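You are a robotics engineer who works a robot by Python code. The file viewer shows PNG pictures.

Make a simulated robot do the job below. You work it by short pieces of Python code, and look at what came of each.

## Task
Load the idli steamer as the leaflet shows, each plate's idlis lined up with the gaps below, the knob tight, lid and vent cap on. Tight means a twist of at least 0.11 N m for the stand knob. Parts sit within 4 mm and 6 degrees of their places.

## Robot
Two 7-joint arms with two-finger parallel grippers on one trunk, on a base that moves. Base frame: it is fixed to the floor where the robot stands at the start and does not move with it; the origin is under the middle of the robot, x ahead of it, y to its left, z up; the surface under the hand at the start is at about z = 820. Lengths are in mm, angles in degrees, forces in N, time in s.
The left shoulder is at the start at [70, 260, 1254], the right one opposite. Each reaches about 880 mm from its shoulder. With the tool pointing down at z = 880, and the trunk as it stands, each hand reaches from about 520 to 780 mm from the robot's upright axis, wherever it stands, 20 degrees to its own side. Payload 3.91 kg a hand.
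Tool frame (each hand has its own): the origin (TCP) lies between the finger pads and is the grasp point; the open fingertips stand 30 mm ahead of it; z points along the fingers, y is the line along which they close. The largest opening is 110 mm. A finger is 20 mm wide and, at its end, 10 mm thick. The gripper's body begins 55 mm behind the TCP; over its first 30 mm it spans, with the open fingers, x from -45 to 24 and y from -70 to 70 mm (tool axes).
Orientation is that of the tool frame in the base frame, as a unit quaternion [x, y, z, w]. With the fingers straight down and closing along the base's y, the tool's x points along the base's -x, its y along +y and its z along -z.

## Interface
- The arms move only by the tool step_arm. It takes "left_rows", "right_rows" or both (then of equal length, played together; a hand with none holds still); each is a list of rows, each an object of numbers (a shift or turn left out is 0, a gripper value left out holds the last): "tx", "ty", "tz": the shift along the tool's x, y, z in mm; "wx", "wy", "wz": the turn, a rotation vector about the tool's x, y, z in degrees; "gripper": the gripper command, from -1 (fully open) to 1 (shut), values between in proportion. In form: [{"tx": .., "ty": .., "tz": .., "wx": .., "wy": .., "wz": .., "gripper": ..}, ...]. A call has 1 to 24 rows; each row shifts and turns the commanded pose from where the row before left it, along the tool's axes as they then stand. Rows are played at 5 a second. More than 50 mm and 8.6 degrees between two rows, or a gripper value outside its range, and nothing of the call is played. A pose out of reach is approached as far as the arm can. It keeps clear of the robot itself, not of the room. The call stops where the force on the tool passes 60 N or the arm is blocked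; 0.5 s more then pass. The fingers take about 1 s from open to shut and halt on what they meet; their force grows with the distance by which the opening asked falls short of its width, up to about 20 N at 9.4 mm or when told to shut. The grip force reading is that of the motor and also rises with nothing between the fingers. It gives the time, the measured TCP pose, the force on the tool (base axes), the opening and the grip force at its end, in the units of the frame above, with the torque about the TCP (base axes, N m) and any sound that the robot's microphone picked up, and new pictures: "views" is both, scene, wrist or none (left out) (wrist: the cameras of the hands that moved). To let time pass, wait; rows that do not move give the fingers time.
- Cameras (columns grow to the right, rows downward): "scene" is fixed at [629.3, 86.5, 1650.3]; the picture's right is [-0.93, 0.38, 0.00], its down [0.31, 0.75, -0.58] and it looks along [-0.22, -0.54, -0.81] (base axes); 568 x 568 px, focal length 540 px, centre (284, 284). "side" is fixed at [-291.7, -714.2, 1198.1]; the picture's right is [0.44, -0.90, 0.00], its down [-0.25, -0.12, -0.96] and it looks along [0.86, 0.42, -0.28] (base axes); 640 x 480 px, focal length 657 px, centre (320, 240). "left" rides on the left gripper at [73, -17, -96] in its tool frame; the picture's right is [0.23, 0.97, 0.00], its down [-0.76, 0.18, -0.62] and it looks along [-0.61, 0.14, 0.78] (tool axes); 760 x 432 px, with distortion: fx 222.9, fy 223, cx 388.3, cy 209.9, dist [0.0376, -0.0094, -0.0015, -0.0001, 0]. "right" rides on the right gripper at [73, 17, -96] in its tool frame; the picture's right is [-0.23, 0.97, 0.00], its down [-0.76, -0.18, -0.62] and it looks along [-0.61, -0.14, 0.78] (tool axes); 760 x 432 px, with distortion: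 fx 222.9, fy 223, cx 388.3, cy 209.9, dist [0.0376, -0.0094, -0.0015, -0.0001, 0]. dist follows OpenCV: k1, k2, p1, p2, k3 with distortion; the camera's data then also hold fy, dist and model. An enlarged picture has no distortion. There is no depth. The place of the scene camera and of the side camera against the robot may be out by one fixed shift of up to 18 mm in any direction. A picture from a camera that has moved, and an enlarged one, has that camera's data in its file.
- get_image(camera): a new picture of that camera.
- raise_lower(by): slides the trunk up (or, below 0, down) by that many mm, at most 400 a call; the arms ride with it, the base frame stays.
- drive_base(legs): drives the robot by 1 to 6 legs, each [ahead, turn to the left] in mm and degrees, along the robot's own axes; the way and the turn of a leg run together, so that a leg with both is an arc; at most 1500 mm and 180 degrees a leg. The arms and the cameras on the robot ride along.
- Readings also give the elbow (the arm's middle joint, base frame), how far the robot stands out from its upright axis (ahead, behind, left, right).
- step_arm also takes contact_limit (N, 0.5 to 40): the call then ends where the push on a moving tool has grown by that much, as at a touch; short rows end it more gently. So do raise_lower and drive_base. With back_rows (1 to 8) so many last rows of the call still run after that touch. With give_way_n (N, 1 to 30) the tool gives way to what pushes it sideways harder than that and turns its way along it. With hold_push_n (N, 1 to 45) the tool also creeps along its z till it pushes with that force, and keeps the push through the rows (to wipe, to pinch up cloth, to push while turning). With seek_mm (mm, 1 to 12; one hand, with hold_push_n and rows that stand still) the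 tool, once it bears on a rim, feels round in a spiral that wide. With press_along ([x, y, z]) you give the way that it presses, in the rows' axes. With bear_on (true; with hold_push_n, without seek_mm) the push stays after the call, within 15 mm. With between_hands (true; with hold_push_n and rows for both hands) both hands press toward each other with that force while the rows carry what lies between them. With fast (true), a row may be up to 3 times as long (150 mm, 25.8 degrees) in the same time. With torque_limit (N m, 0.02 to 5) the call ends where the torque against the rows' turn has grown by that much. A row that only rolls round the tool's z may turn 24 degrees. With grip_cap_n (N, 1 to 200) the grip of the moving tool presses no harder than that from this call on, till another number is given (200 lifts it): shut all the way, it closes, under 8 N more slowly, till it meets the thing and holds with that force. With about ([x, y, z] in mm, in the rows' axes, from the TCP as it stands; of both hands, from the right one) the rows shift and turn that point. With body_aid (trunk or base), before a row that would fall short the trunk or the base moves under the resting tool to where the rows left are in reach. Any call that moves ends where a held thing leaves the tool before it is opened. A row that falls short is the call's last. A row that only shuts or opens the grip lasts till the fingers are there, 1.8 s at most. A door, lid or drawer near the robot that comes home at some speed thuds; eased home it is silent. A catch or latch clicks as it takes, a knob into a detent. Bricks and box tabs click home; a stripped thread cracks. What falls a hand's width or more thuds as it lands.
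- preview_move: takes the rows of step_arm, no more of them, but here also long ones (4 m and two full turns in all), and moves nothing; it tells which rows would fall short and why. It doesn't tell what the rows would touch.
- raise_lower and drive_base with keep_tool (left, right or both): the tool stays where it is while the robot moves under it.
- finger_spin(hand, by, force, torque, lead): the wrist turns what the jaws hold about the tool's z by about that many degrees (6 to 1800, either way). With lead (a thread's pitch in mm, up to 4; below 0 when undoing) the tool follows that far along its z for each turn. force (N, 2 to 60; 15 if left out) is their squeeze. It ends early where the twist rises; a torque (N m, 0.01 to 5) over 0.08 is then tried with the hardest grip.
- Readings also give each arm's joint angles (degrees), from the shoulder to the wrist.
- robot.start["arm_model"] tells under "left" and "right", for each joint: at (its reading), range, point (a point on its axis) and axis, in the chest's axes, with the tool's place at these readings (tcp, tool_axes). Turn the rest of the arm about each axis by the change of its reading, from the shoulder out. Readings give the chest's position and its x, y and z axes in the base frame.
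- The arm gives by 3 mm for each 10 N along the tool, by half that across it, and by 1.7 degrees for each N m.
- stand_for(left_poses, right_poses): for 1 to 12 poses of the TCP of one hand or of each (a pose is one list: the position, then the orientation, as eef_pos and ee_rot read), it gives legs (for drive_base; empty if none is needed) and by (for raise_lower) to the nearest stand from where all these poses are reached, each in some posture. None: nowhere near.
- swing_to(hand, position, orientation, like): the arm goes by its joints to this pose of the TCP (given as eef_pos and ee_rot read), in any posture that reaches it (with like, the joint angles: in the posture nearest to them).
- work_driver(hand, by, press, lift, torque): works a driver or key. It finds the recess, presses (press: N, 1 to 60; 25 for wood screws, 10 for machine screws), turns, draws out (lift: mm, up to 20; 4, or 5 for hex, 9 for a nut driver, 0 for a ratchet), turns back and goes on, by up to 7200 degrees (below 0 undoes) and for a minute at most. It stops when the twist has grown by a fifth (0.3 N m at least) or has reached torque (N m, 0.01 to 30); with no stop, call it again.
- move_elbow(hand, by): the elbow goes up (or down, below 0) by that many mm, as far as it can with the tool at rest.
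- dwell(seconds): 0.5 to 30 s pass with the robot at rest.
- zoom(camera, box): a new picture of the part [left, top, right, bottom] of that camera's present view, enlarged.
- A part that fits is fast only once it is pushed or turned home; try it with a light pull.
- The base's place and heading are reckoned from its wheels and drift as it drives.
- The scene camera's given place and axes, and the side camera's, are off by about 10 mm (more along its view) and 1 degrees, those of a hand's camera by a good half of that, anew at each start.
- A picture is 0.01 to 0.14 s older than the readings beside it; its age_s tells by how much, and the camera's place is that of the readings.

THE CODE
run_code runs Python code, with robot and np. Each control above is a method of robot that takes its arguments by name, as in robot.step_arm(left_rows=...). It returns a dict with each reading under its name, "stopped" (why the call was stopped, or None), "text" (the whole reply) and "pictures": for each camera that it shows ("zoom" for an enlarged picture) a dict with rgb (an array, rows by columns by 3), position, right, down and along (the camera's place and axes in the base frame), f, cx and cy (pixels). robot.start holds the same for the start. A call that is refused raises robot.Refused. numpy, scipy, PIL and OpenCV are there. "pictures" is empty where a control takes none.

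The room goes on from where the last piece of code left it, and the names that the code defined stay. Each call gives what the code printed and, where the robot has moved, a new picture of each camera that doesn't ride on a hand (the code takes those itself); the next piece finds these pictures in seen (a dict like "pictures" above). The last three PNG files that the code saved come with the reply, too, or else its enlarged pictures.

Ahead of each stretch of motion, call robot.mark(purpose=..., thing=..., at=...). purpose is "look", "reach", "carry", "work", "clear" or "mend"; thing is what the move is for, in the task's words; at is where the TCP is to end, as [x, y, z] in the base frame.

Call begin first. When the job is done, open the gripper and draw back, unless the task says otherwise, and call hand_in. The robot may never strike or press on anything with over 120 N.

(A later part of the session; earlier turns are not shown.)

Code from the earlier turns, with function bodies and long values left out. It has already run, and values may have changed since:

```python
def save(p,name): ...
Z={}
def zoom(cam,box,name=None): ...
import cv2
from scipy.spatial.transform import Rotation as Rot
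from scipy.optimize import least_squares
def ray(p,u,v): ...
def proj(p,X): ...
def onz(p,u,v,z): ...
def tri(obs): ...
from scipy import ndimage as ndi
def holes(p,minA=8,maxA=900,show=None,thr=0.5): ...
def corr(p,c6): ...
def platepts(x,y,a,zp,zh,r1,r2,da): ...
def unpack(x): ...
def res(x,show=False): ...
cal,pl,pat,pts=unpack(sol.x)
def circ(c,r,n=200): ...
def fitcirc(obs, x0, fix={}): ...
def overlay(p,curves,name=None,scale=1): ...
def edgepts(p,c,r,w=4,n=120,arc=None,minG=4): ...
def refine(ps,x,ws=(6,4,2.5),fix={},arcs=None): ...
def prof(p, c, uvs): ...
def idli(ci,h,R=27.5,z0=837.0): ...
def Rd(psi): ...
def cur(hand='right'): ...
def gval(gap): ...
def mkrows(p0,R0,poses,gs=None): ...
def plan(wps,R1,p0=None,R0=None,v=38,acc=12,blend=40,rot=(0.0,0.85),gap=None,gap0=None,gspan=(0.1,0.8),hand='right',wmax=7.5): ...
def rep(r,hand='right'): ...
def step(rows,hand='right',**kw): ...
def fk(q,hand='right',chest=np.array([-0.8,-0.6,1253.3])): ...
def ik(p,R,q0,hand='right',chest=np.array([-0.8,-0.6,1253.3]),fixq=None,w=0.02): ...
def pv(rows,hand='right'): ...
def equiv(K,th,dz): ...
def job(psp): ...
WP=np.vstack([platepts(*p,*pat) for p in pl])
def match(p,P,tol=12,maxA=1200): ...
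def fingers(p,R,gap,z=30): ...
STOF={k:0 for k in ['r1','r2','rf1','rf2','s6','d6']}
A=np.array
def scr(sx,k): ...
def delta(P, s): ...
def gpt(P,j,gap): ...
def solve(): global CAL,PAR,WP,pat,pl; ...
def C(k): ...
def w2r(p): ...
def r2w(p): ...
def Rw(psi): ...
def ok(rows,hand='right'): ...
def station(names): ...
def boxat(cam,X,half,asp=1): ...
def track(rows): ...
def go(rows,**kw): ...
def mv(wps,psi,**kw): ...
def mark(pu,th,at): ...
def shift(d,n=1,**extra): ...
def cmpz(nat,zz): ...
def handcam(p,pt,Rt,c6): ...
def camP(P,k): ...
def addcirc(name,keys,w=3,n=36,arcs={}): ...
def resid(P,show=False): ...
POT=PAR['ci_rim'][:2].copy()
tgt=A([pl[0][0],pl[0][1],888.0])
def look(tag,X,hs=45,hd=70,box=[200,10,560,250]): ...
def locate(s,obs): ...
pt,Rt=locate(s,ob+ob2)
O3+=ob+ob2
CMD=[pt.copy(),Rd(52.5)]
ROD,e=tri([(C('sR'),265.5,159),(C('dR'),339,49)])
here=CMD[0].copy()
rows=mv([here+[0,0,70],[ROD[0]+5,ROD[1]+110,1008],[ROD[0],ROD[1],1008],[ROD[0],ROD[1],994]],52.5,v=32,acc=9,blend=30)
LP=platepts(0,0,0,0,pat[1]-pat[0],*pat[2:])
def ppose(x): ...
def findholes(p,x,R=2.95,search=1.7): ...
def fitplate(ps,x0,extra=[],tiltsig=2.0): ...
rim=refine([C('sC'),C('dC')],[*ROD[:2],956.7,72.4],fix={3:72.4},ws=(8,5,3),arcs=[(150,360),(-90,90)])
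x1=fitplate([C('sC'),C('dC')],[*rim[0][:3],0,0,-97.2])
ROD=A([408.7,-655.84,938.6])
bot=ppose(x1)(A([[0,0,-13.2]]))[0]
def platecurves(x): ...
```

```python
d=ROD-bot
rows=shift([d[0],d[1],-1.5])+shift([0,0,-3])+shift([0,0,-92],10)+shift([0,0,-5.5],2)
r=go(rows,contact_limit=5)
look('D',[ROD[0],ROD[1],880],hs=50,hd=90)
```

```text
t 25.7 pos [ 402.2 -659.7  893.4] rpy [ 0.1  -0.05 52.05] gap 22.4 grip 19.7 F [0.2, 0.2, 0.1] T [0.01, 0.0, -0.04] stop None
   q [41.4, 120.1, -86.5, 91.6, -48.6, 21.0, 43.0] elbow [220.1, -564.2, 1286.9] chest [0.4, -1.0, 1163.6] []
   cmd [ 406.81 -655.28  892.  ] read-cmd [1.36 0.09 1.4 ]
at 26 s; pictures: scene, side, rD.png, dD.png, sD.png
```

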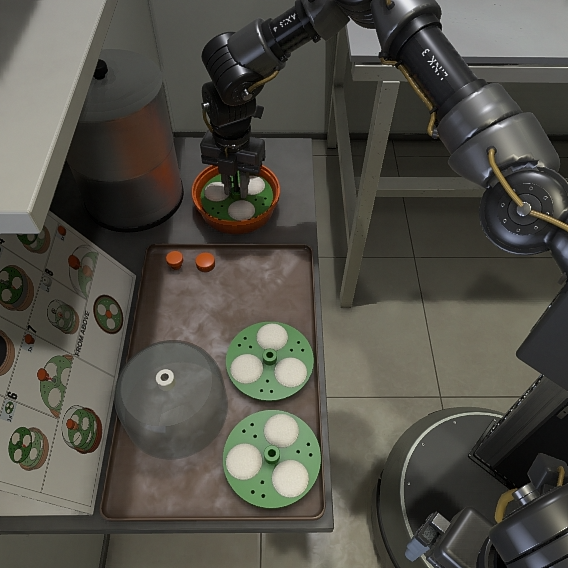

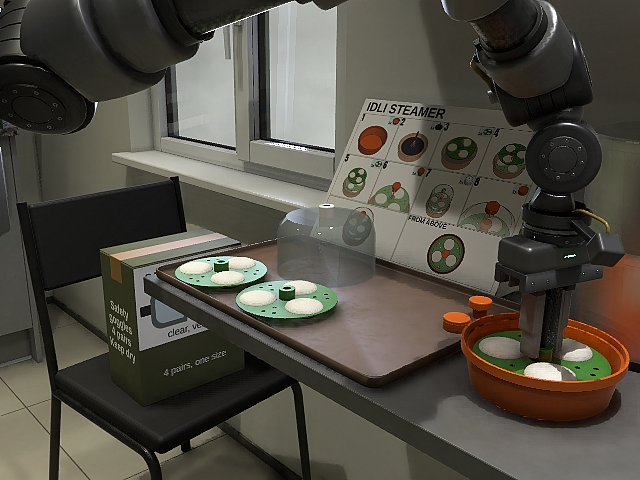

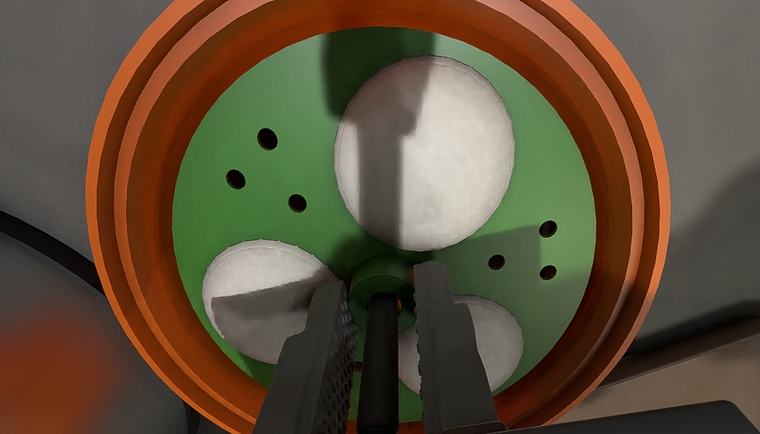

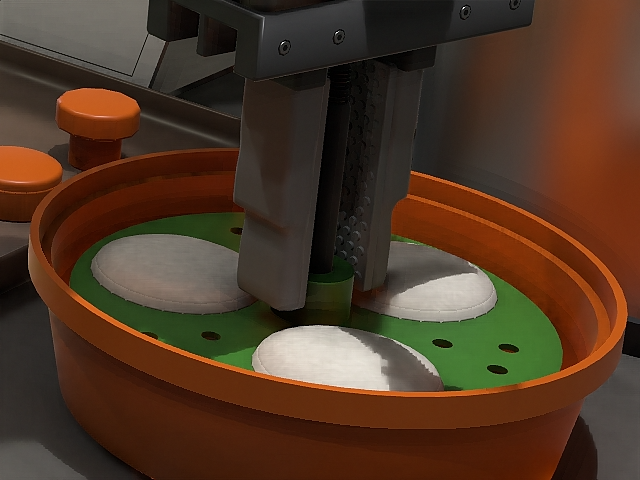

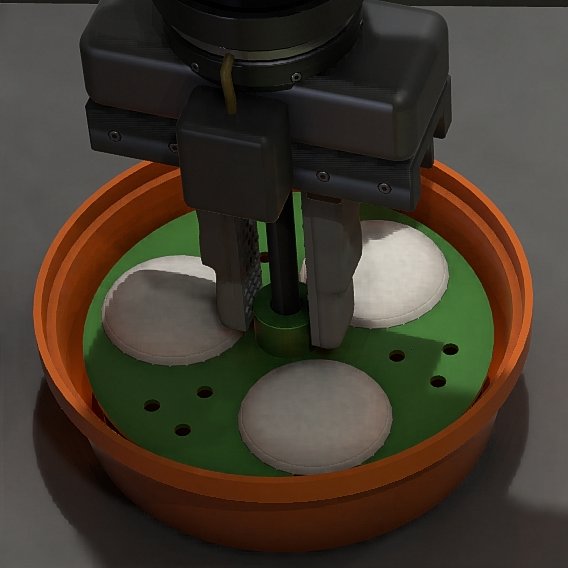

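```python
x1=fitplate([C('sD'),C('dD')],[*ROD[:2],854.8,0,0,-97.2])
print([ (j,h) for j,h in findholes(C('dD'),x1)])
ob2=[('dD',scr(1,2),A([284.5,47.5]),.8),('dD',scr(1,1),A([338.5,37]),.8),('dD',scr(1,-1),A([466,12.5]),.8),
('sD',scr(-1,1),A([323,176.5]),1.),('sD',scr(-1,2),A([385.5,188.5]),1.),('sD',scr(-1,-2),A([115,136]),1.)]
pt,Rt=locate(STOF['sD'],ob2)
print('plate in tool',Rt.inv().apply(x1[:3]-pt))
```

```text
plate [ 408.71 -655.28  856.09   -0.18    0.38  -97.44] n [4, 4] rms px 0.12 sd [0.17 0.1  0.09 0.23 0.29 0.27]
[(1, array([442.54, 343.56])), (2, array([508.97, 348.31])), (3, array([497.43, 369.61])), (7, array([210.76, 335.57]))]
tool [ 408.99 -654.69  893.29] [ 0.13 -0.02 52.52] max res 0.9 n 6 tool-cmd [2.18 0.58 1.29]
plate in tool [ 0.64 -0.22 37.2 ]
at 26 s; pictures: none, as the robot has not moved
```

```python
A1=x1[5]; X1=x1.copy()
OFFPOT=A([2.0,0.0,-1.0])
mark('clear','first plate',CMD[0]+[0,0,80])
r=go([dict(tz=-2.0,gripper=gval(33))])
tgt=A([pl[1][0],pl[1][1],888.0])
mark('reach','second plate',[tgt[0],tgt[1],876])
rows=mv([CMD[0]+[4,5,92],[tgt[0],tgt[1],950],tgt],pl[1][2]+90,v=42,blend=36,rot=(0.25,0.85)); print(len(rows))
r=go(rows)
s=look('E',[tgt[0],tgt[1],895],hs=66,hd=90)
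ob=[('rE',('pl',j),h,0.8) for j,h,e in match(C('rE'),WP,tol=14) if j>=10]
pt,Rt=locate(s,ob); print('hub in tool',Rt.inv().apply(WP[10]-pt))
```

```text
t 26.4 pos [ 402.9 -660.4  893.5] rpy [ 0.1  -0.05 52.05] gap 32.5 grip 0.1 F [0.4, 0.3, -1.5] T [-0.01, -0.02, 0.01] stop None
   q [41.3, 120.1, -86.4, 91.6, -48.7, 21.1, 43.0] elbow [218.8, -561.7, 1289.2] chest [0.2, -0.9, 1163.5] []
   cmd [ 406.81 -655.28  894.  ] read-cmd [ 2.07 -0.6  -0.5 ]
15
t 29.9 pos [ 475.9 -302.8  886.1] rpy [-0.08  0.14 32.63] gap 32.5 grip 0.1 F [-0.6, -0.4, 0.1] T [0.02, 0.0, 0.02] stop None
   q [-27.3, 109.8, 5.5, 134.7, -61.4, -2.9, 131.8] elbow [402.6, -491.9, 1265.5] chest [-0.6, 0.1, 1164.9] []
   cmd [ 480.12 -298.02  888.  ] read-cmd [-1.05  0.3  -1.9 ]
tool [ 478.89 -298.91  887.13] [-0.08  0.14 33.08] max res 1.0 n 7 tool-cmd [-1.23 -0.9  -0.87]
hub in tool [-1.6   0.13 34.17]
at 30 s; pictures: scene, side, rE.png, dE.png, sE.png
```

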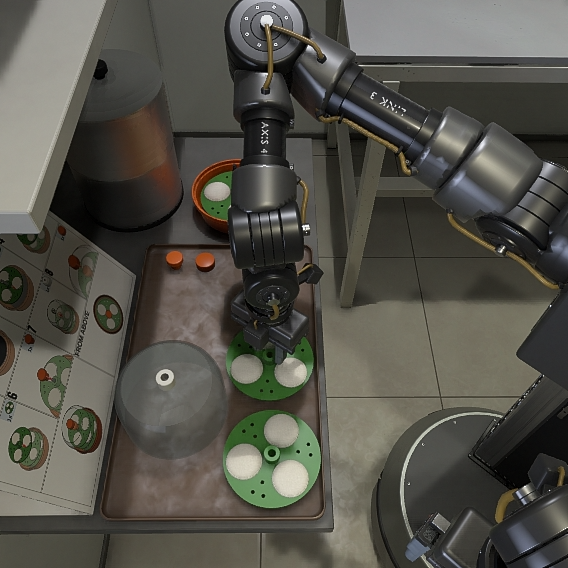

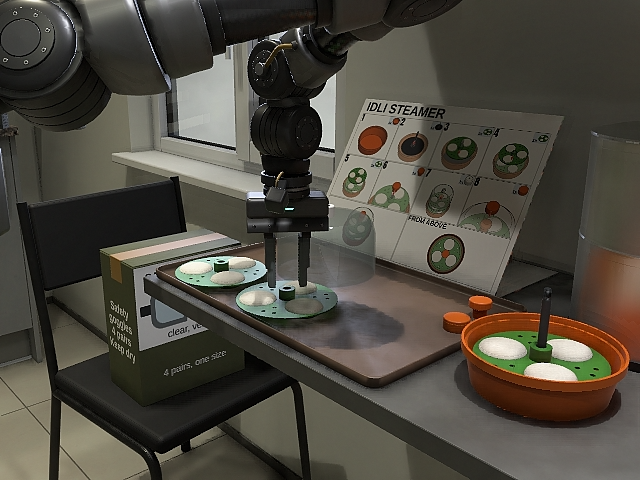

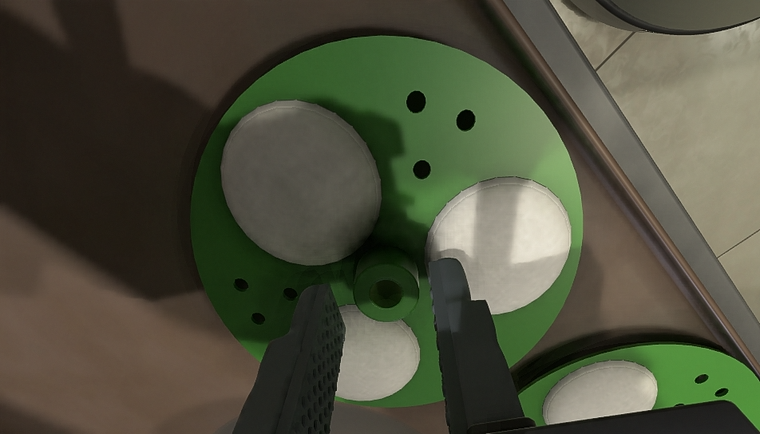

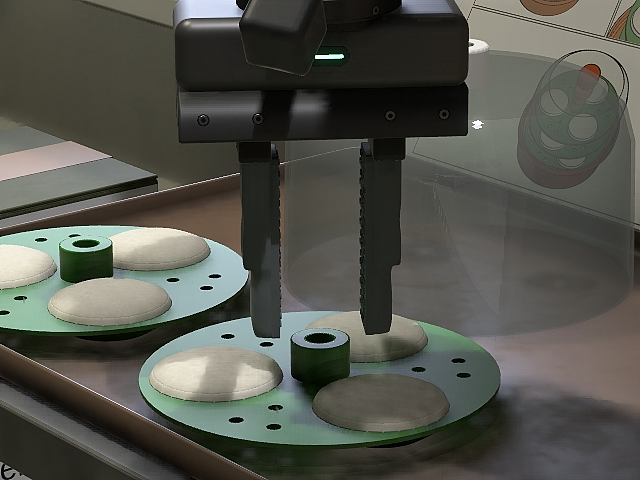

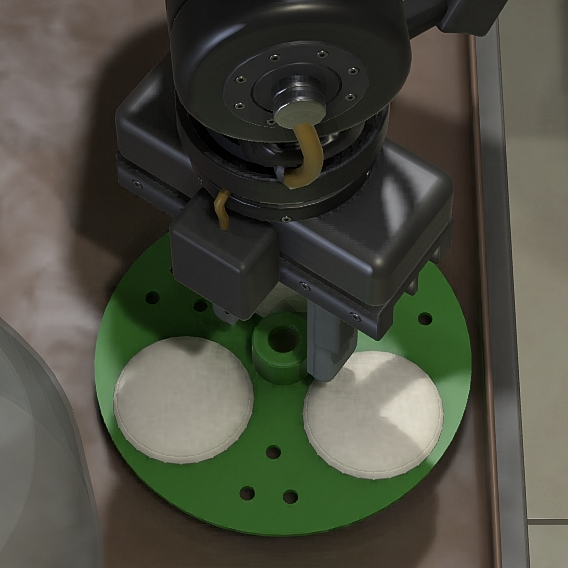

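```python
ob2=[('dE',scr(1,2),A([203.5,120.5]),.8),('dE',scr(1,1),A([258.5,119]),.8),('dE',scr(1,-1),A([390,116]),.8),('dE',scr(1,-2),A([444,114.5]),.8),
('sE',scr(-1,1),A([304.5,286]),1.),('sE',scr(-1,2),A([354,315.5]),1.),('sE',scr(-1,-2),A([136.5,184.5]),1.)]
pt,Rt=locate(s,ob+ob2); O3+=ob+ob2
h=Rt.inv().apply(WP[10]-pt); print(h)
zoom('side',boxat('side',[*POT,900],56),'dR2')
def rodline(p,z):
    # lateral place of the rod at height z, from its two silhouette edges
    n=ROD[:2]-p['position'][:2]; n=n/np.linalg.norm(n); t=A([-n[1],n[0],0]); s=np.arange(-9,9,.05); out=[]
    im=ndi.gaussian_filter(p['rgb'].astype(float),(0.6,0.6,0))
    for zz in z:
        uv=proj(p,A([*ROD[:2],zz])+s[:,None]*t)-.5
        v=np.stack([ndi.map_coordinates(im[...,k],[uv[:,1],uv[:,0]],order=1) for k in range(3)],1)
        g=ndi.gaussian_filter1d(np.linalg.norm(np.gradient(v,axis=0),axis=1),3)
        a=s[s<-2.5][g[s<-2.5].argmax()]; b=s[s>2.5][g[s>2.5].argmax()]; out.append(((a+b)/2,b-a))
    return t[:2],A(out)
print(rodline(C('dR'),[880,890,900,910,920])[1].T); print(rodline(C('dR2'),[880,890,900,910,920])[1].T)
tz=h[2]-22.4
r=go([dict(tx=h[0]*.8,ty=h[1]*.8,tz=tz*.52,gripper=gval(29.4)),dict(tx=h[0]*.2,ty=h[1]*.2,tz=tz*.38),dict(tz=tz*.1),dict(gripper=1)])
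```

```text
tool [ 478.92 -299.09  887.11] [ 0.01  0.1  33.08] max res 2.0 n 14 tool-cmd [-1.2  -1.07 -0.89]
[-1.65  0.24 34.15]
[[-0.02 -0.02 -0.05  0.03 -0.05]
 [ 9.85  9.85  9.9   9.55  9.5 ]]
[[ 1.15  0.23  0.25  0.2   0.25]
 [11.6   9.75  9.9   9.6   9.7 ]]
t 31.6 pos [ 478.8 -302.4  874.5] rpy [ 0.03  0.11 32.63] gap 23.2 grip 19.3 F [0.2, 0.3, 0.1] T [-0.02, -0.01, -0.03] stop None
   q [-31.3, 110.0, 6.8, 133.6, -59.5, -4.5, 131.2] elbow [407.9, -488.0, 1261.8] chest [-0.6, -0.1, 1164.9] []
   cmd [ 481.37 -296.92  876.25] read-cmd [ 0.6  -0.38 -1.75]
at 32 s; pictures: scene, side, dR2.png
```

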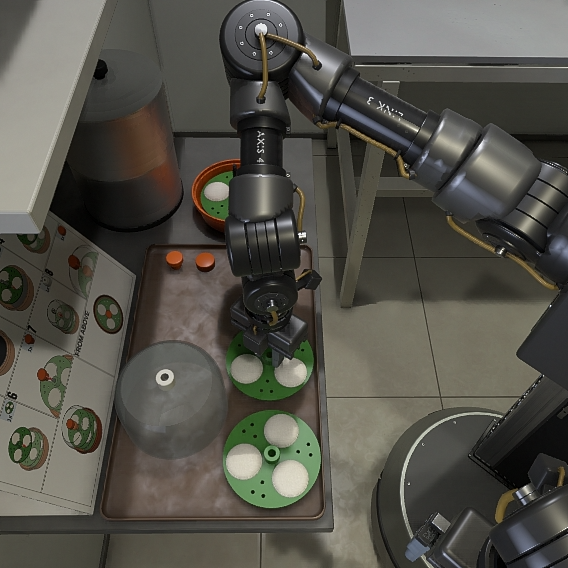

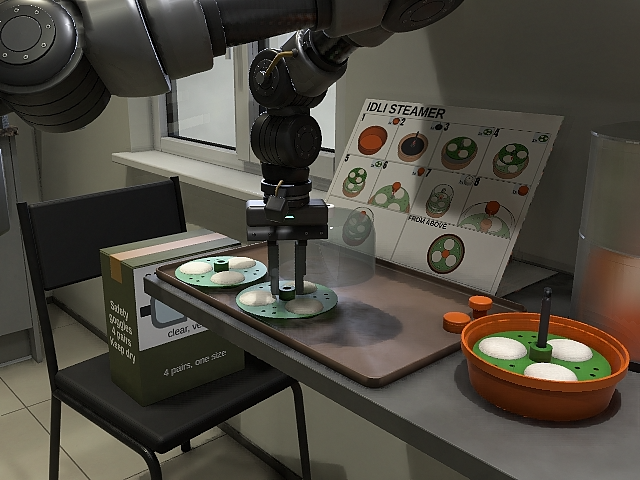

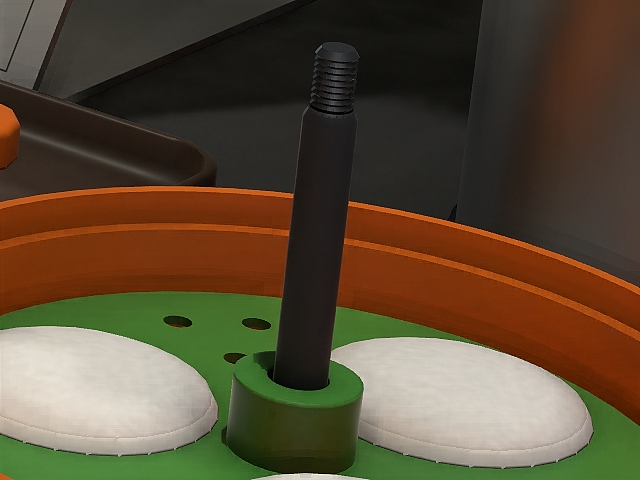

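```python
zoom('side',boxat('side',[*POT,872],90),'dF'); zoom('scene',boxat('scene',[*POT,870],48),'sF')
x1=fitplate([C('dF'),C('sF')],X1,tiltsig=0.5); A1=x1[5]
ROD=ROD+[0,0.25,0]
psi=(CMD[1]*Rd(0).inv()).as_euler('xyz',degrees=True)[2]+(A1+60-pl[1][2]); print(psi)
T=ROD[:2]-OFFPOT[:2]+[0,-0.3]
mark('carry','second plate',[ROD[0],ROD[1],921])
here=CMD[0].copy()
rows=mv([here+[0,0,62],[T[0]+22,T[1]+115,1008],[*T,1008],[*T,994.5]],psi,v=34,acc=9,blend=30,rot=(0.15,0.8)); print(len(rows))
r=go(rows)
s=look('G',[ROD[0],ROD[1],935],hs=56,hd=88)
rim=refine([C('sG'),C('dG')],[*ROD[:2],956.2,72.4],fix={3:72.4},ws=(8,5,3),arcs=[(150,360),(-90,90)]); print(rim)
x2=fitplate([C('sG'),C('dG')],[*rim[0][:3],0,0,A1+60])
bot=ppose(x2)(A([[0,0,-13.2]]))[0]; print('bore bottom',bot,'to rod',ROD-bot)
t,o=rodline(C('sG'),[876,880,884]); print(t,o.T); t,o=rodline(C('dG'),[885,895,905,915]); print(t,o.T)
```

```text
plate [ 408.68 -655.19  855.87    0.02    0.03  -97.2 ] n [5, 4] rms px 0.15 sd [0.09 0.06 0.08 0.11 0.15 0.09]
52.79989699413315
17
t 35.5 pos [ 402.2 -661.3  994.2] rpy [-0.05 -0.1  52.72] gap 23.2 grip 19.4 F [0.6, -0.3, -0.9] T [0.0, -0.02, -0.03] stop None
   q [34.0, 128.6, -73.3, 92.0, -56.3, 30.1, 39.9] elbow [203.1, -540.6, 1343.1] chest [-0.6, -0.3, 1165.1] []
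   cmd [ 406.7  -655.89  994.5 ] read-cmd [ 1.49 -0.9  -0.3 ]
(array([ 409.01, -656.7 ,  956.52,   72.4 ]), 195, 0.15207202870126935)
plate [ 409.01 -656.61  956.35    0.06    0.    -37.02] n [7, 5] rms px 0.23 sd [0.08 0.06 0.07 0.1  0.09 0.07]
bore bottom [ 409.01 -656.59  943.15] to rod [-0.31  1.   -4.55]
[ 0.96 -0.28] [[ 0.08  0.03 -0.37]
 [ 9.05  9.35 10.45]]
[-0.09  1.  ] [[-0.05  0.03 -0.05  0.  ]
 [ 9.6   9.65  9.6   9.6 ]]
at 36 s; pictures: scene, side, rG.png, dG.png, sG.png
```

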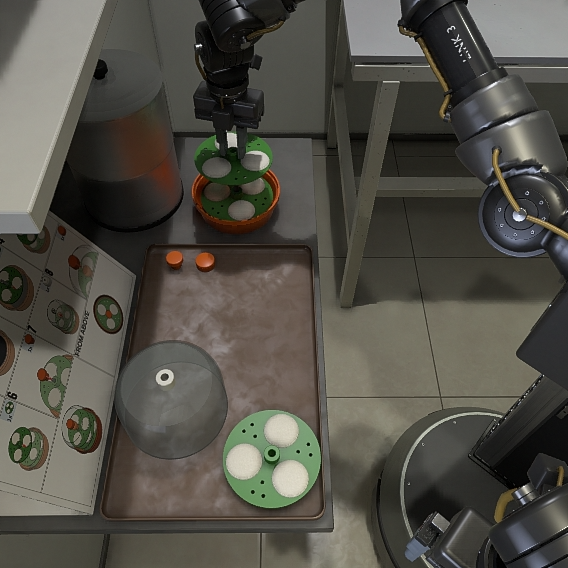

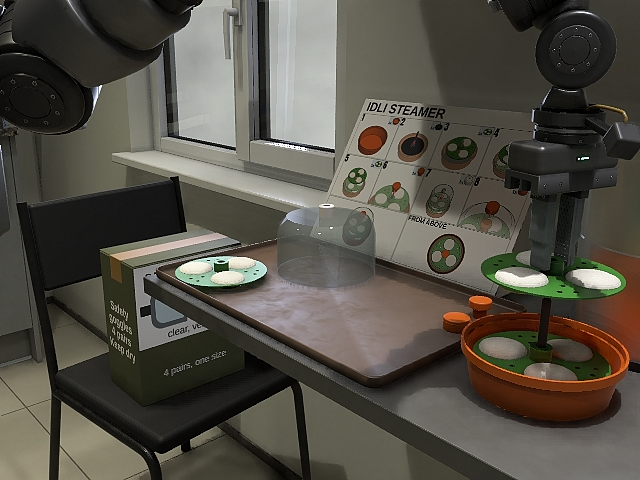

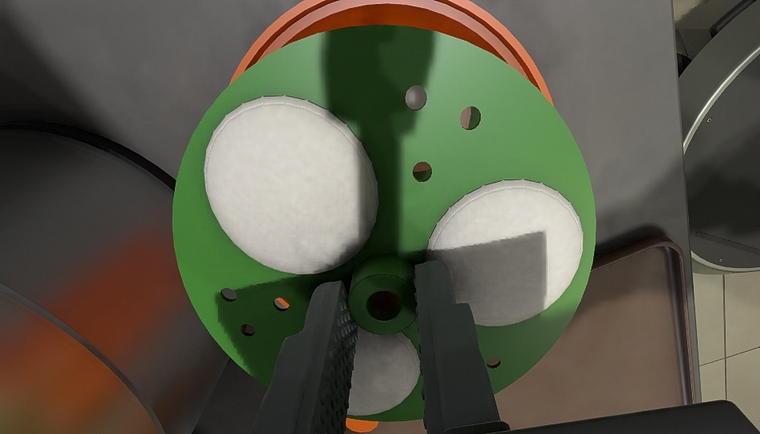

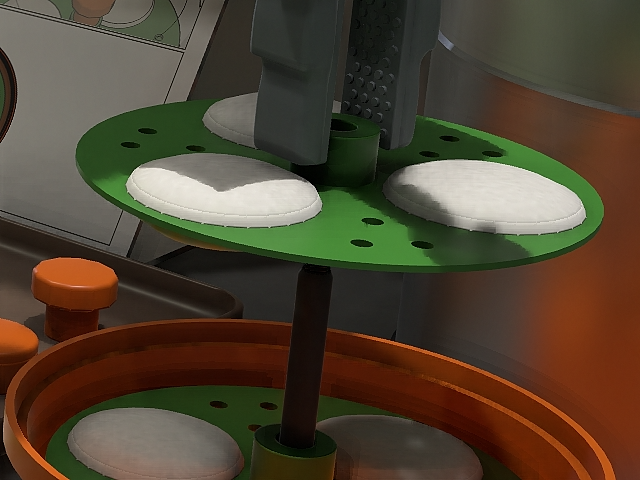

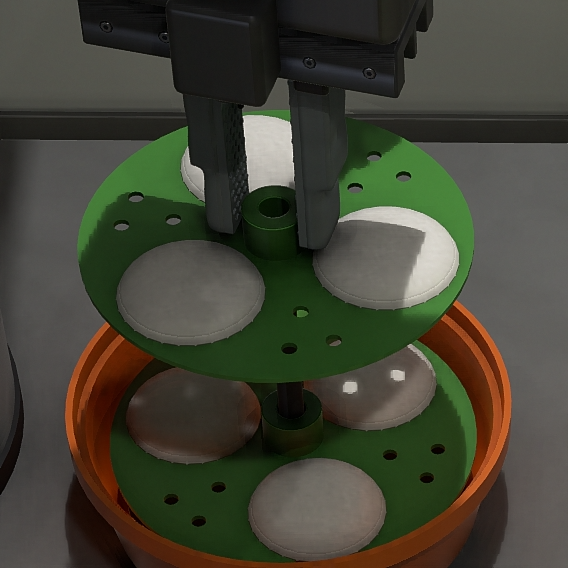

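```python
rows=shift([-0.3,0.8,-2])+shift([0,0,-3])+shift([0,0,-63.5],7)+shift([0,0,-5.7],2)
r=go(rows,contact_limit=5)
s=look('H',[ROD[0],ROD[1],895],hs=50,hd=88)
x2=fitplate([C('sH'),C('dH')],[*ROD[:2],884,0,0,A1+60])
```

```text
t 39.1 pos [ 402.8 -659.5  921.6] rpy [ 0.    0.   52.72] gap 23.2 grip 19.8 F [0.2, -0.4, 3.0] T [-0.03, 0.08, 0.0] stop None
   q [39.4, 122.6, -82.8, 92.3, -50.6, 23.1, 42.0] elbow [212.6, -559.3, 1307.2] chest [-0.8, -0.0, 1165.2] []
   cmd [ 406.4  -655.09  920.3 ] read-cmd [2.37 0.11 1.3 ]
plate [ 407.64 -655.92  883.75    0.05   -0.08  -37.05] n [7, 7] rms px 0.16 sd [0.07 0.05 0.06 0.09 0.09 0.06]
at 39 s; pictures: scene, side, rH.png, dH.png, sH.png
```

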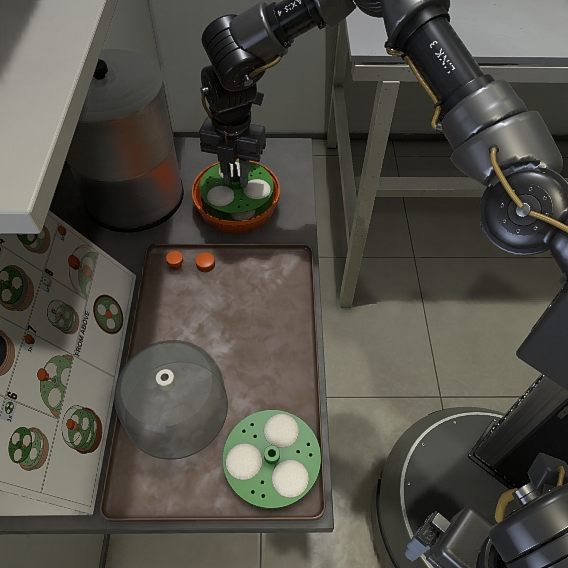

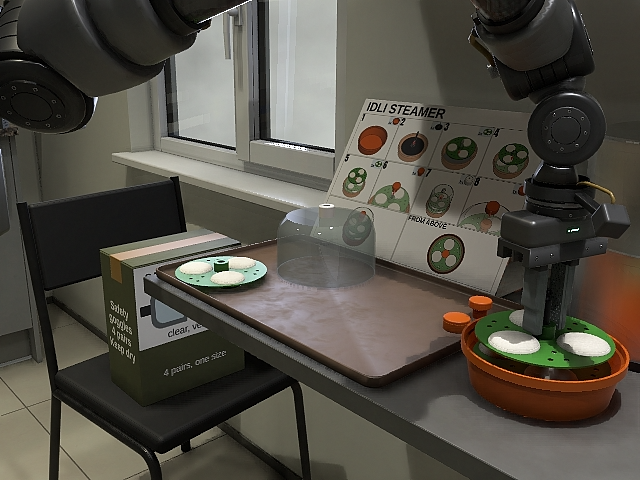

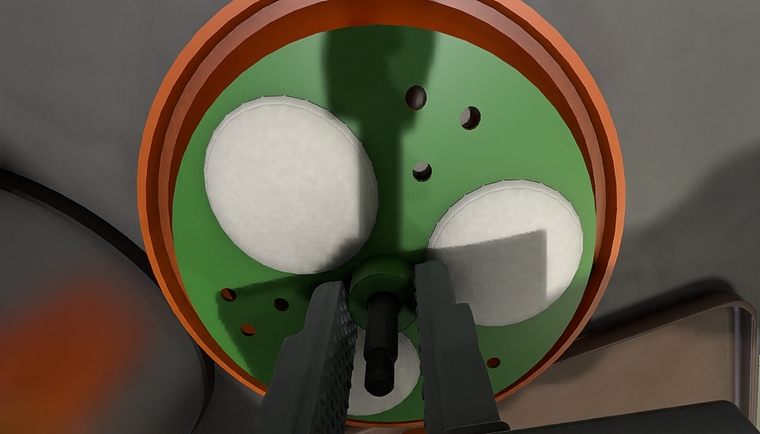

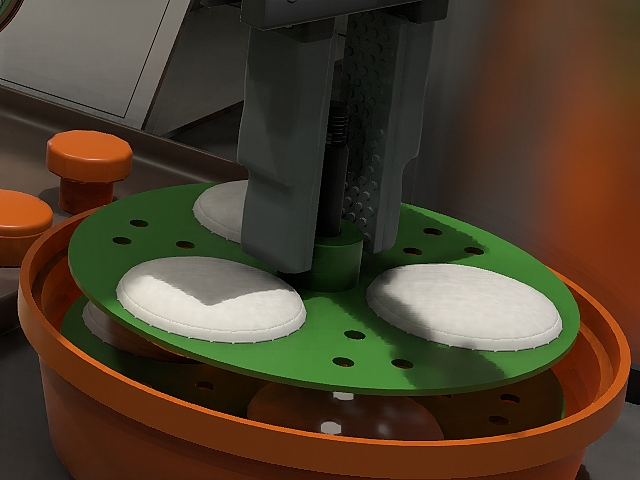

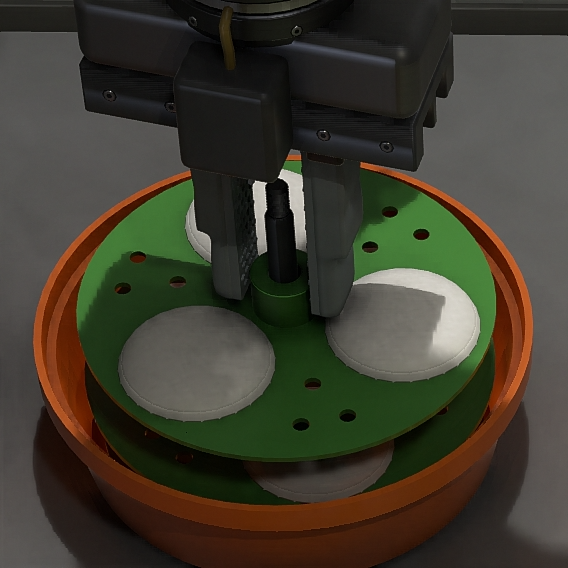

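```python
A2=x2[5]; X2=x2.copy()
print(tri([(C('sH'),277,184),(C('dH'),338.5,104)]))
mark('clear','second plate',CMD[0]+[0,0,60])
r=go([dict(tz=-2.0,gripper=gval(33))])
tgt=A([pl[2][0],pl[2][1],889.0])
mark('reach','third plate',[tgt[0],tgt[1],876])
rows=mv([CMD[0]+[3,4,66],[tgt[0],tgt[1],955],tgt],pl[2][2]+150,v=44,blend=36,rot=(0.15,0.85)); print(len(rows))
r=go(rows)
s=look('I',[tgt[0],tgt[1],895],hs=72,hd=86)
ob=[('rI',('pl',j),h,0.8) for j,h,e in match(C('rI'),WP,tol=14) if j>=20]
pt,Rt=locate(s,ob); print('hub in tool',Rt.inv().apply(WP[20]-pt))
```

```text
(array([ 407.88, -656.37,  938.53]), [0.3, 0.3])
t 39.8 pos [ 401.  -661.   919.1] rpy [ 0.    0.   52.72] gap 33.4 grip 0.1 F [-0.7, 0.6, 0.0] T [-0.03, 0.03, 0.02] stop None
   q [39.5, 122.7, -82.9, 92.6, -50.5, 22.9, 42.0] elbow [210.6, -557.6, 1307.1] chest [-0.6, -0.3, 1165.0] []
   cmd [ 406.4  -655.09  922.3 ] read-cmd [ 0.58 -1.41 -3.2 ]
18
t 44.0 pos [ 533.3 -151.2  887.7] rpy [-0.16 -0.02 77.66] gap 33.4 grip 0.1 F [0.5, 0.2, -0.4] T [0.0, -0.04, -0.02] stop None
   q [-53.5, 138.5, 27.0, 125.0, -45.9, 3.1, 106.7] elbow [498.3, -321.1, 1314.3] chest [-0.9, -0.5, 1163.6] []
   cmd [ 537.2  -146.83  889.  ] read-cmd [-1.92  1.15 -1.3 ]
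tool [ 535.13 -146.99  889.25] [-0.17 -0.   78.17] max res 1.5 n 8 tool-cmd [-2.07 -0.16  0.25]
hub in tool [-0.58 -1.89 36.29]
at 44 s; pictures: scene, side, rI.png, dI.png, sI.png
```

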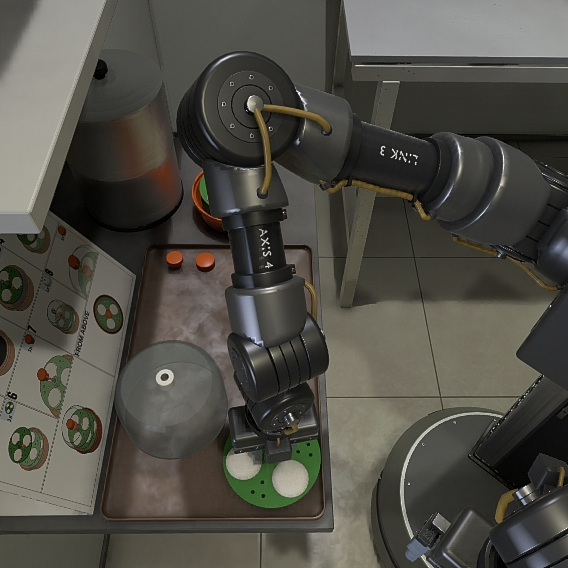

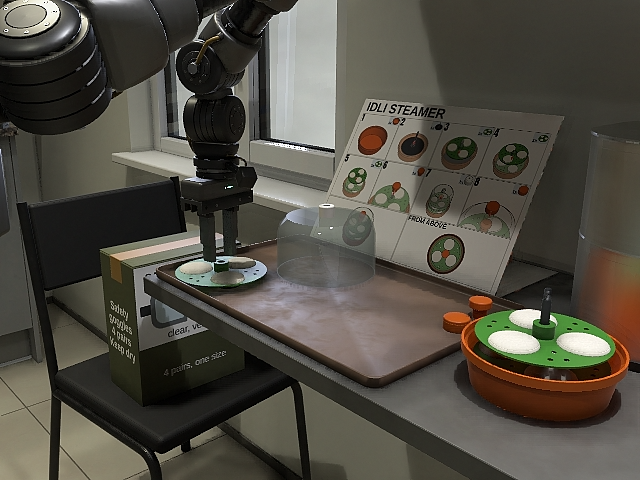

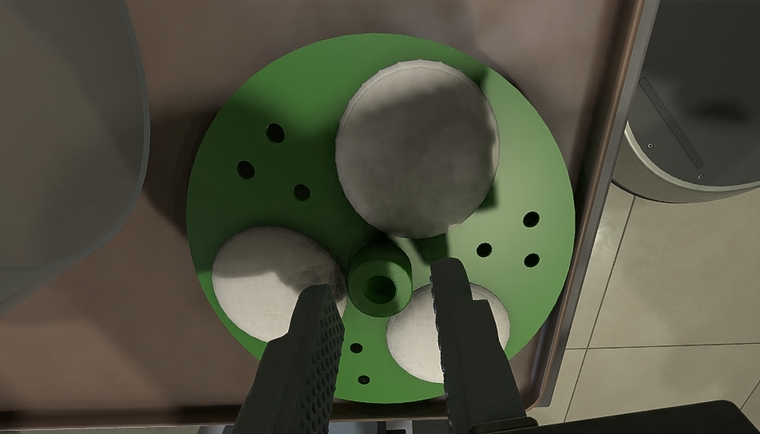

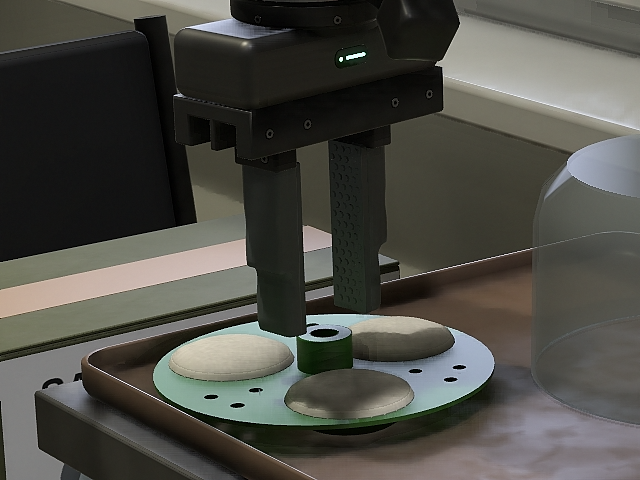

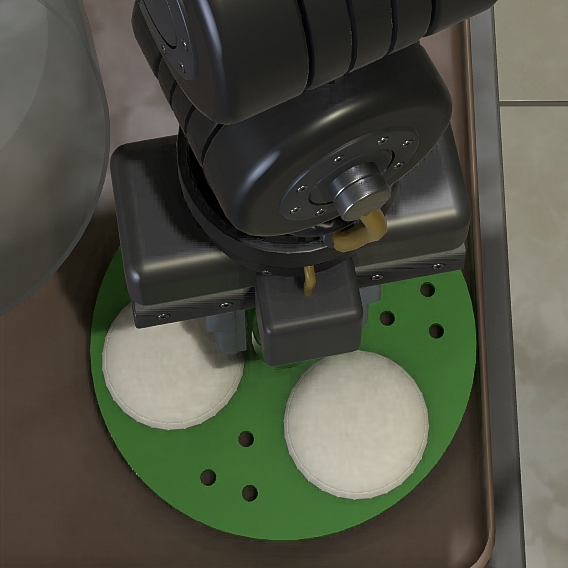

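```python
ob2=[('dI',scr(1,2),A([270,133.5]),.8),('dI',scr(1,1),A([307.5,124.5]),.8),('dI',scr(1,-1),A([395.5,102.5]),.8),('dI',scr(1,-2),A([430,94]),.8),
('sI',scr(-1,1),A([377,277.5]),1.),('sI',scr(-1,2),A([438.5,266.5]),1.),('sI',scr(-1,-2),A([163.5,316]),1.),('sI',scr(-1,-1),A([226,305]),1.)]
pt,Rt=locate(s,ob+ob2); O3+=ob+ob2
h=Rt.inv().apply(WP[20]-pt); print(h)
zoom('side',boxat('side',[*POT,900],56),'dR3'); print(rodline(C('dR3'),[905,910,915,920])[1].T)
tz=h[2]-22.4
r=go([dict(tx=h[0]*.8,ty=h[1]*.8,tz=tz*.52,gripper=gval(29.6)),dict(tx=h[0]*.2,ty=h[1]*.2,tz=tz*.38),dict(tz=tz*.1),dict(gripper=1)])
```

```text
tool [ 535.05 -147.02  889.38] [-0.21 -0.   78.15] max res 1.7 n 16 tool-cmd [-2.16 -0.19  0.38]
[-0.63 -1.94 36.43]
[[-0.27 -0.25 -0.22 -0.3 ]
 [ 9.95  9.9   9.55  9.5 ]]
t 45.6 pos [ 535.2 -152.   873.6] rpy [-0.25  0.05 77.66] gap 22.6 grip 20.1 F [-0.4, -0.7, 0.3] T [0.02, 0.0, -0.01] stop None
   q [-55.9, 138.5, 26.7, 123.8, -44.8, 1.6, 105.7] elbow [506.4, -317.5, 1307.5] chest [-0.9, -0.3, 1163.6] []
   cmd [ 539.23 -146.62  874.97] read-cmd [-2.04  0.16 -1.37]
at 46 s; pictures: scene, side, dR3.png
```

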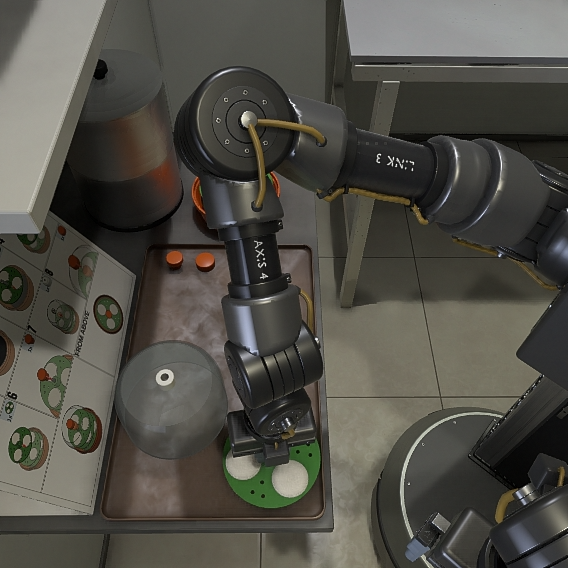

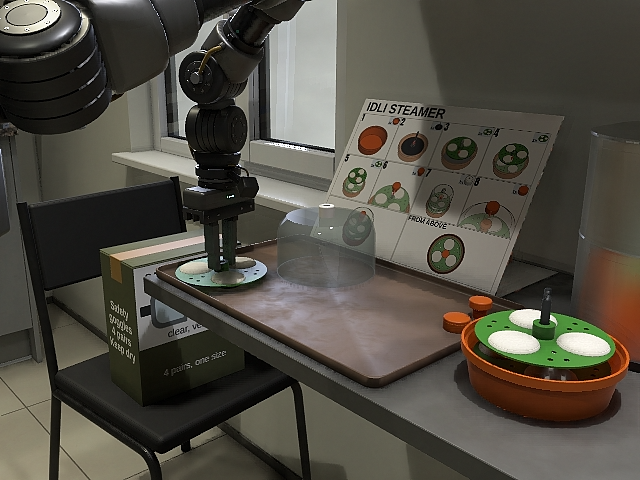

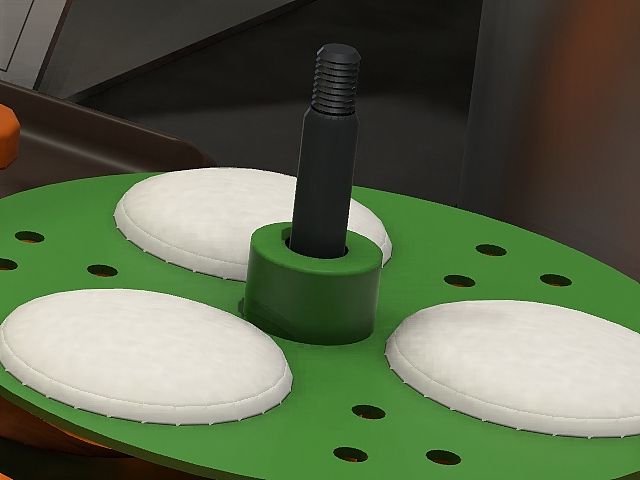

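```python
t,o=rodline(C('sH'),[906,910,914,918]); print(t,o.T); t2,o2=rodline(C('dR3'),[905,910,915,920])
dxy=np.linalg.solve(A([t,t2]),[np.median(o[:,0]),np.median(o2[:,0])]); ROD=ROD+[*dxy,0]; print(ROD)
x2=fitplate([C('dR3')],X2,tiltsig=0.2); A2=x2[5]
psi=(CMD[1]*Rd(0).inv()).as_euler('xyz',degrees=True)[2]+(A2-60-pl[2][2]); print(psi)
T=ROD[:2]-[2.0,-0.5]
mark('carry','third plate',[ROD[0],ROD[1],949])
here=CMD[0].copy()
rows=mv([here+[0,0,58],[458,-258,975],[T[0]+14,T[1]+115,1008],[*T,1008],[*T,994.5]],psi,v=36,acc=9,blend=30,rot=(0.12,0.8)); print(len(rows))
r=go(rows)
s=look('J',[ROD[0],ROD[1],935],hs=56,hd=88)
rim=refine([C('sJ'),C('dJ')],[*ROD[:2],956.2,72.4],fix={3:72.4},ws=(8,5,3),arcs=[(150,360),(-90,90)]); print(rim)
x3=fitplate([C('sJ'),C('dJ')],[*rim[0][:3],0,0,A2-60])
bot=ppose(x3)(A([[0,0,-13.0]]))[0]; print('bore bottom',bot,'to rod',ROD-bot)
t,o=rodline(C('dJ'),[904,908,912,916]); print(t,o.T)
```

```text
[ 0.96 -0.28] [[-0.27 -0.52  1.1  -0.62]
 [17.45  9.85 12.9   9.75]]
[ 408.19 -655.9   938.6 ]
plate [ 407.25 -655.94  883.86   -0.01    0.04  -37.09] n [7] rms px 0.11 sd [1.05 0.08 0.46 0.09 0.06 0.05]
52.90668579952593
21
t 50.2 pos [ 400.9 -661.8  993.5] rpy [ 0.26 -0.26 52.72] gap 22.6 grip 20.1 F [-0.3, 1.0, -1.9] T [-0.02, -0.01, -0.01] stop None
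   q [36.3, 128.1, -72.9, 91.4, -59.5, 29.4, 38.5] elbow [198.3, -543.1, 1341.4] chest [-0.8, -0.8, 1164.1] []
   cmd [ 406.19 -655.4   994.5 ] read-cmd [ 0.7  -1.89 -1.  ]
(array([ 407.72, -654.77,  956.97,   72.4 ]), 184, 0.24577416863287027)
plate [ 407.97 -655.01  956.78    0.35    0.19  -97.17] n [5, 4] rms px 0.18 sd [0.09 0.08 0.08 0.12 0.17 0.12]
bore bottom [ 407.93 -654.93  943.78] to rod [ 0.26 -0.97 -5.18]
[-0.09  1.  ] [[-0.02 -0.1   0.03 -0.07]
 [ 9.75  9.7   9.65  9.65]]
at 50 s; pictures: scene, side, rJ.png, dJ.png, sJ.png
```

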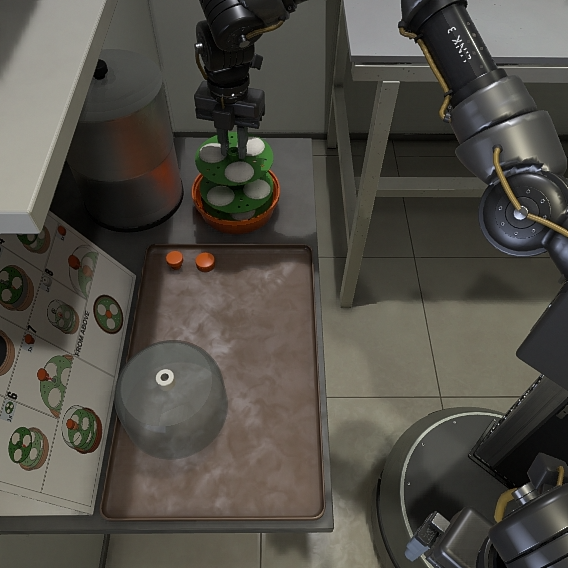

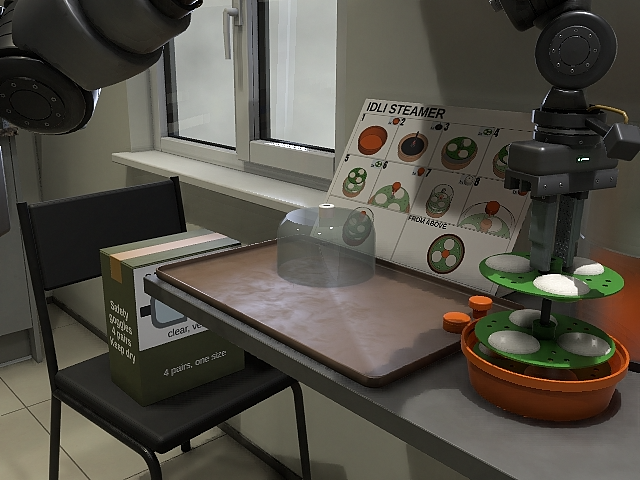

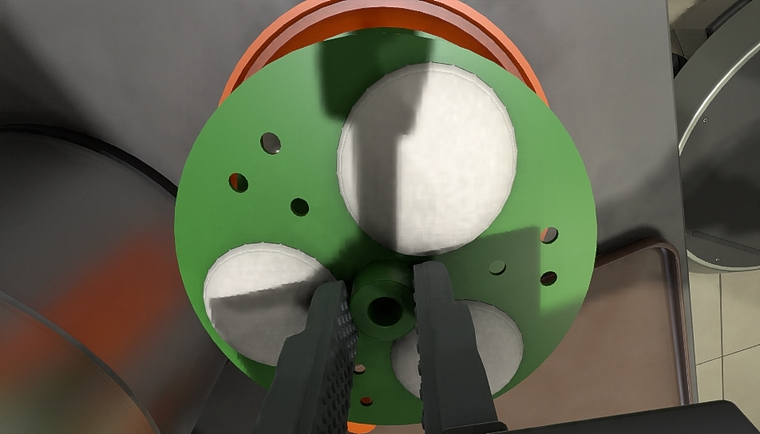

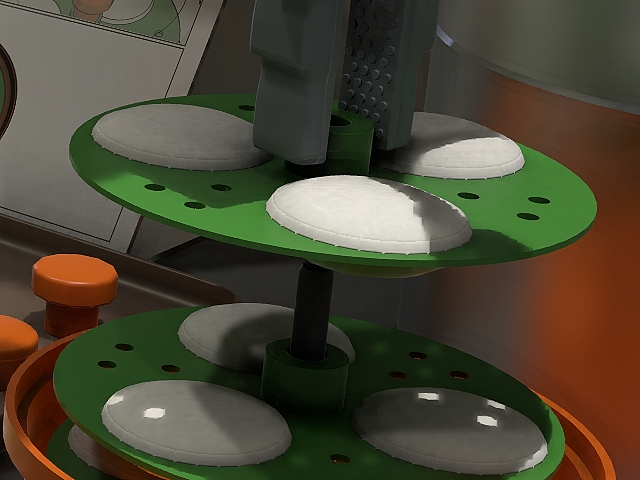

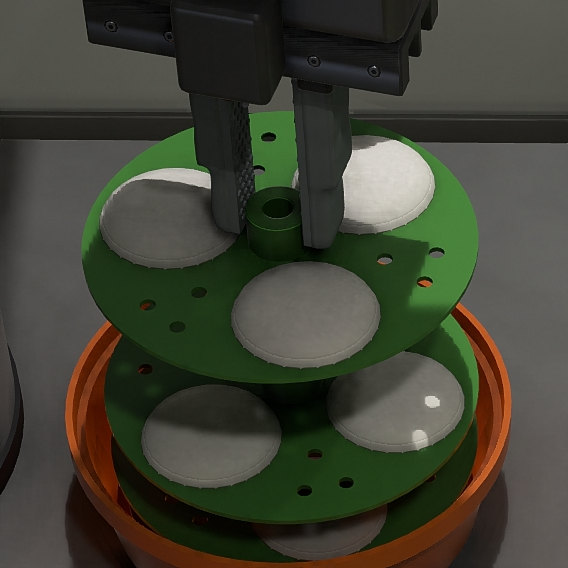

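```python
rows=shift([0.5,-1.0,-2.2])+shift([0,0,-3])+shift([0,0,-36],4)+shift([0,0,-5.4],2)
r=go(rows,contact_limit=5)
s=look('K',[ROD[0],ROD[1],915],hs=50,hd=88)
x3=fitplate([C('sK'),C('dK')],[*ROD[:2],911.8,0,0,A2-60])
zoom('scene',[162,247,188,273],'sK2')
```

```text
t 53.2 pos [ 401.8 -661.2  947.7] rpy [ 0.26 -0.26 52.72] gap 22.6 grip 19.7 F [0.1, -0.3, -1.9] T [0.01, 0.02, -0.03] stop stopped in row 8 (right hand): the force on the tool changed by as much as was asked; the commanded pose now lies on the row's line, as far along as the tool got
   q [39.7, 124.4, -78.7, 91.5, -55.9, 25.2, 39.8] elbow [205.2, -554.7, 1312.0] chest [-0.7, -0.7, 1164.0] []
   cmd [ 407.78 -656.69  947.7 ] read-cmd [0. 0. 0.]
plate [ 408.94 -656.11  911.76    0.3     0.28  -97.17] n [5, 4] rms px 0.2 sd [0.08 0.08 0.08 0.12 0.16 0.12]
at 53 s; pictures: scene, side, dK.png, sK.png, sK2.png
```

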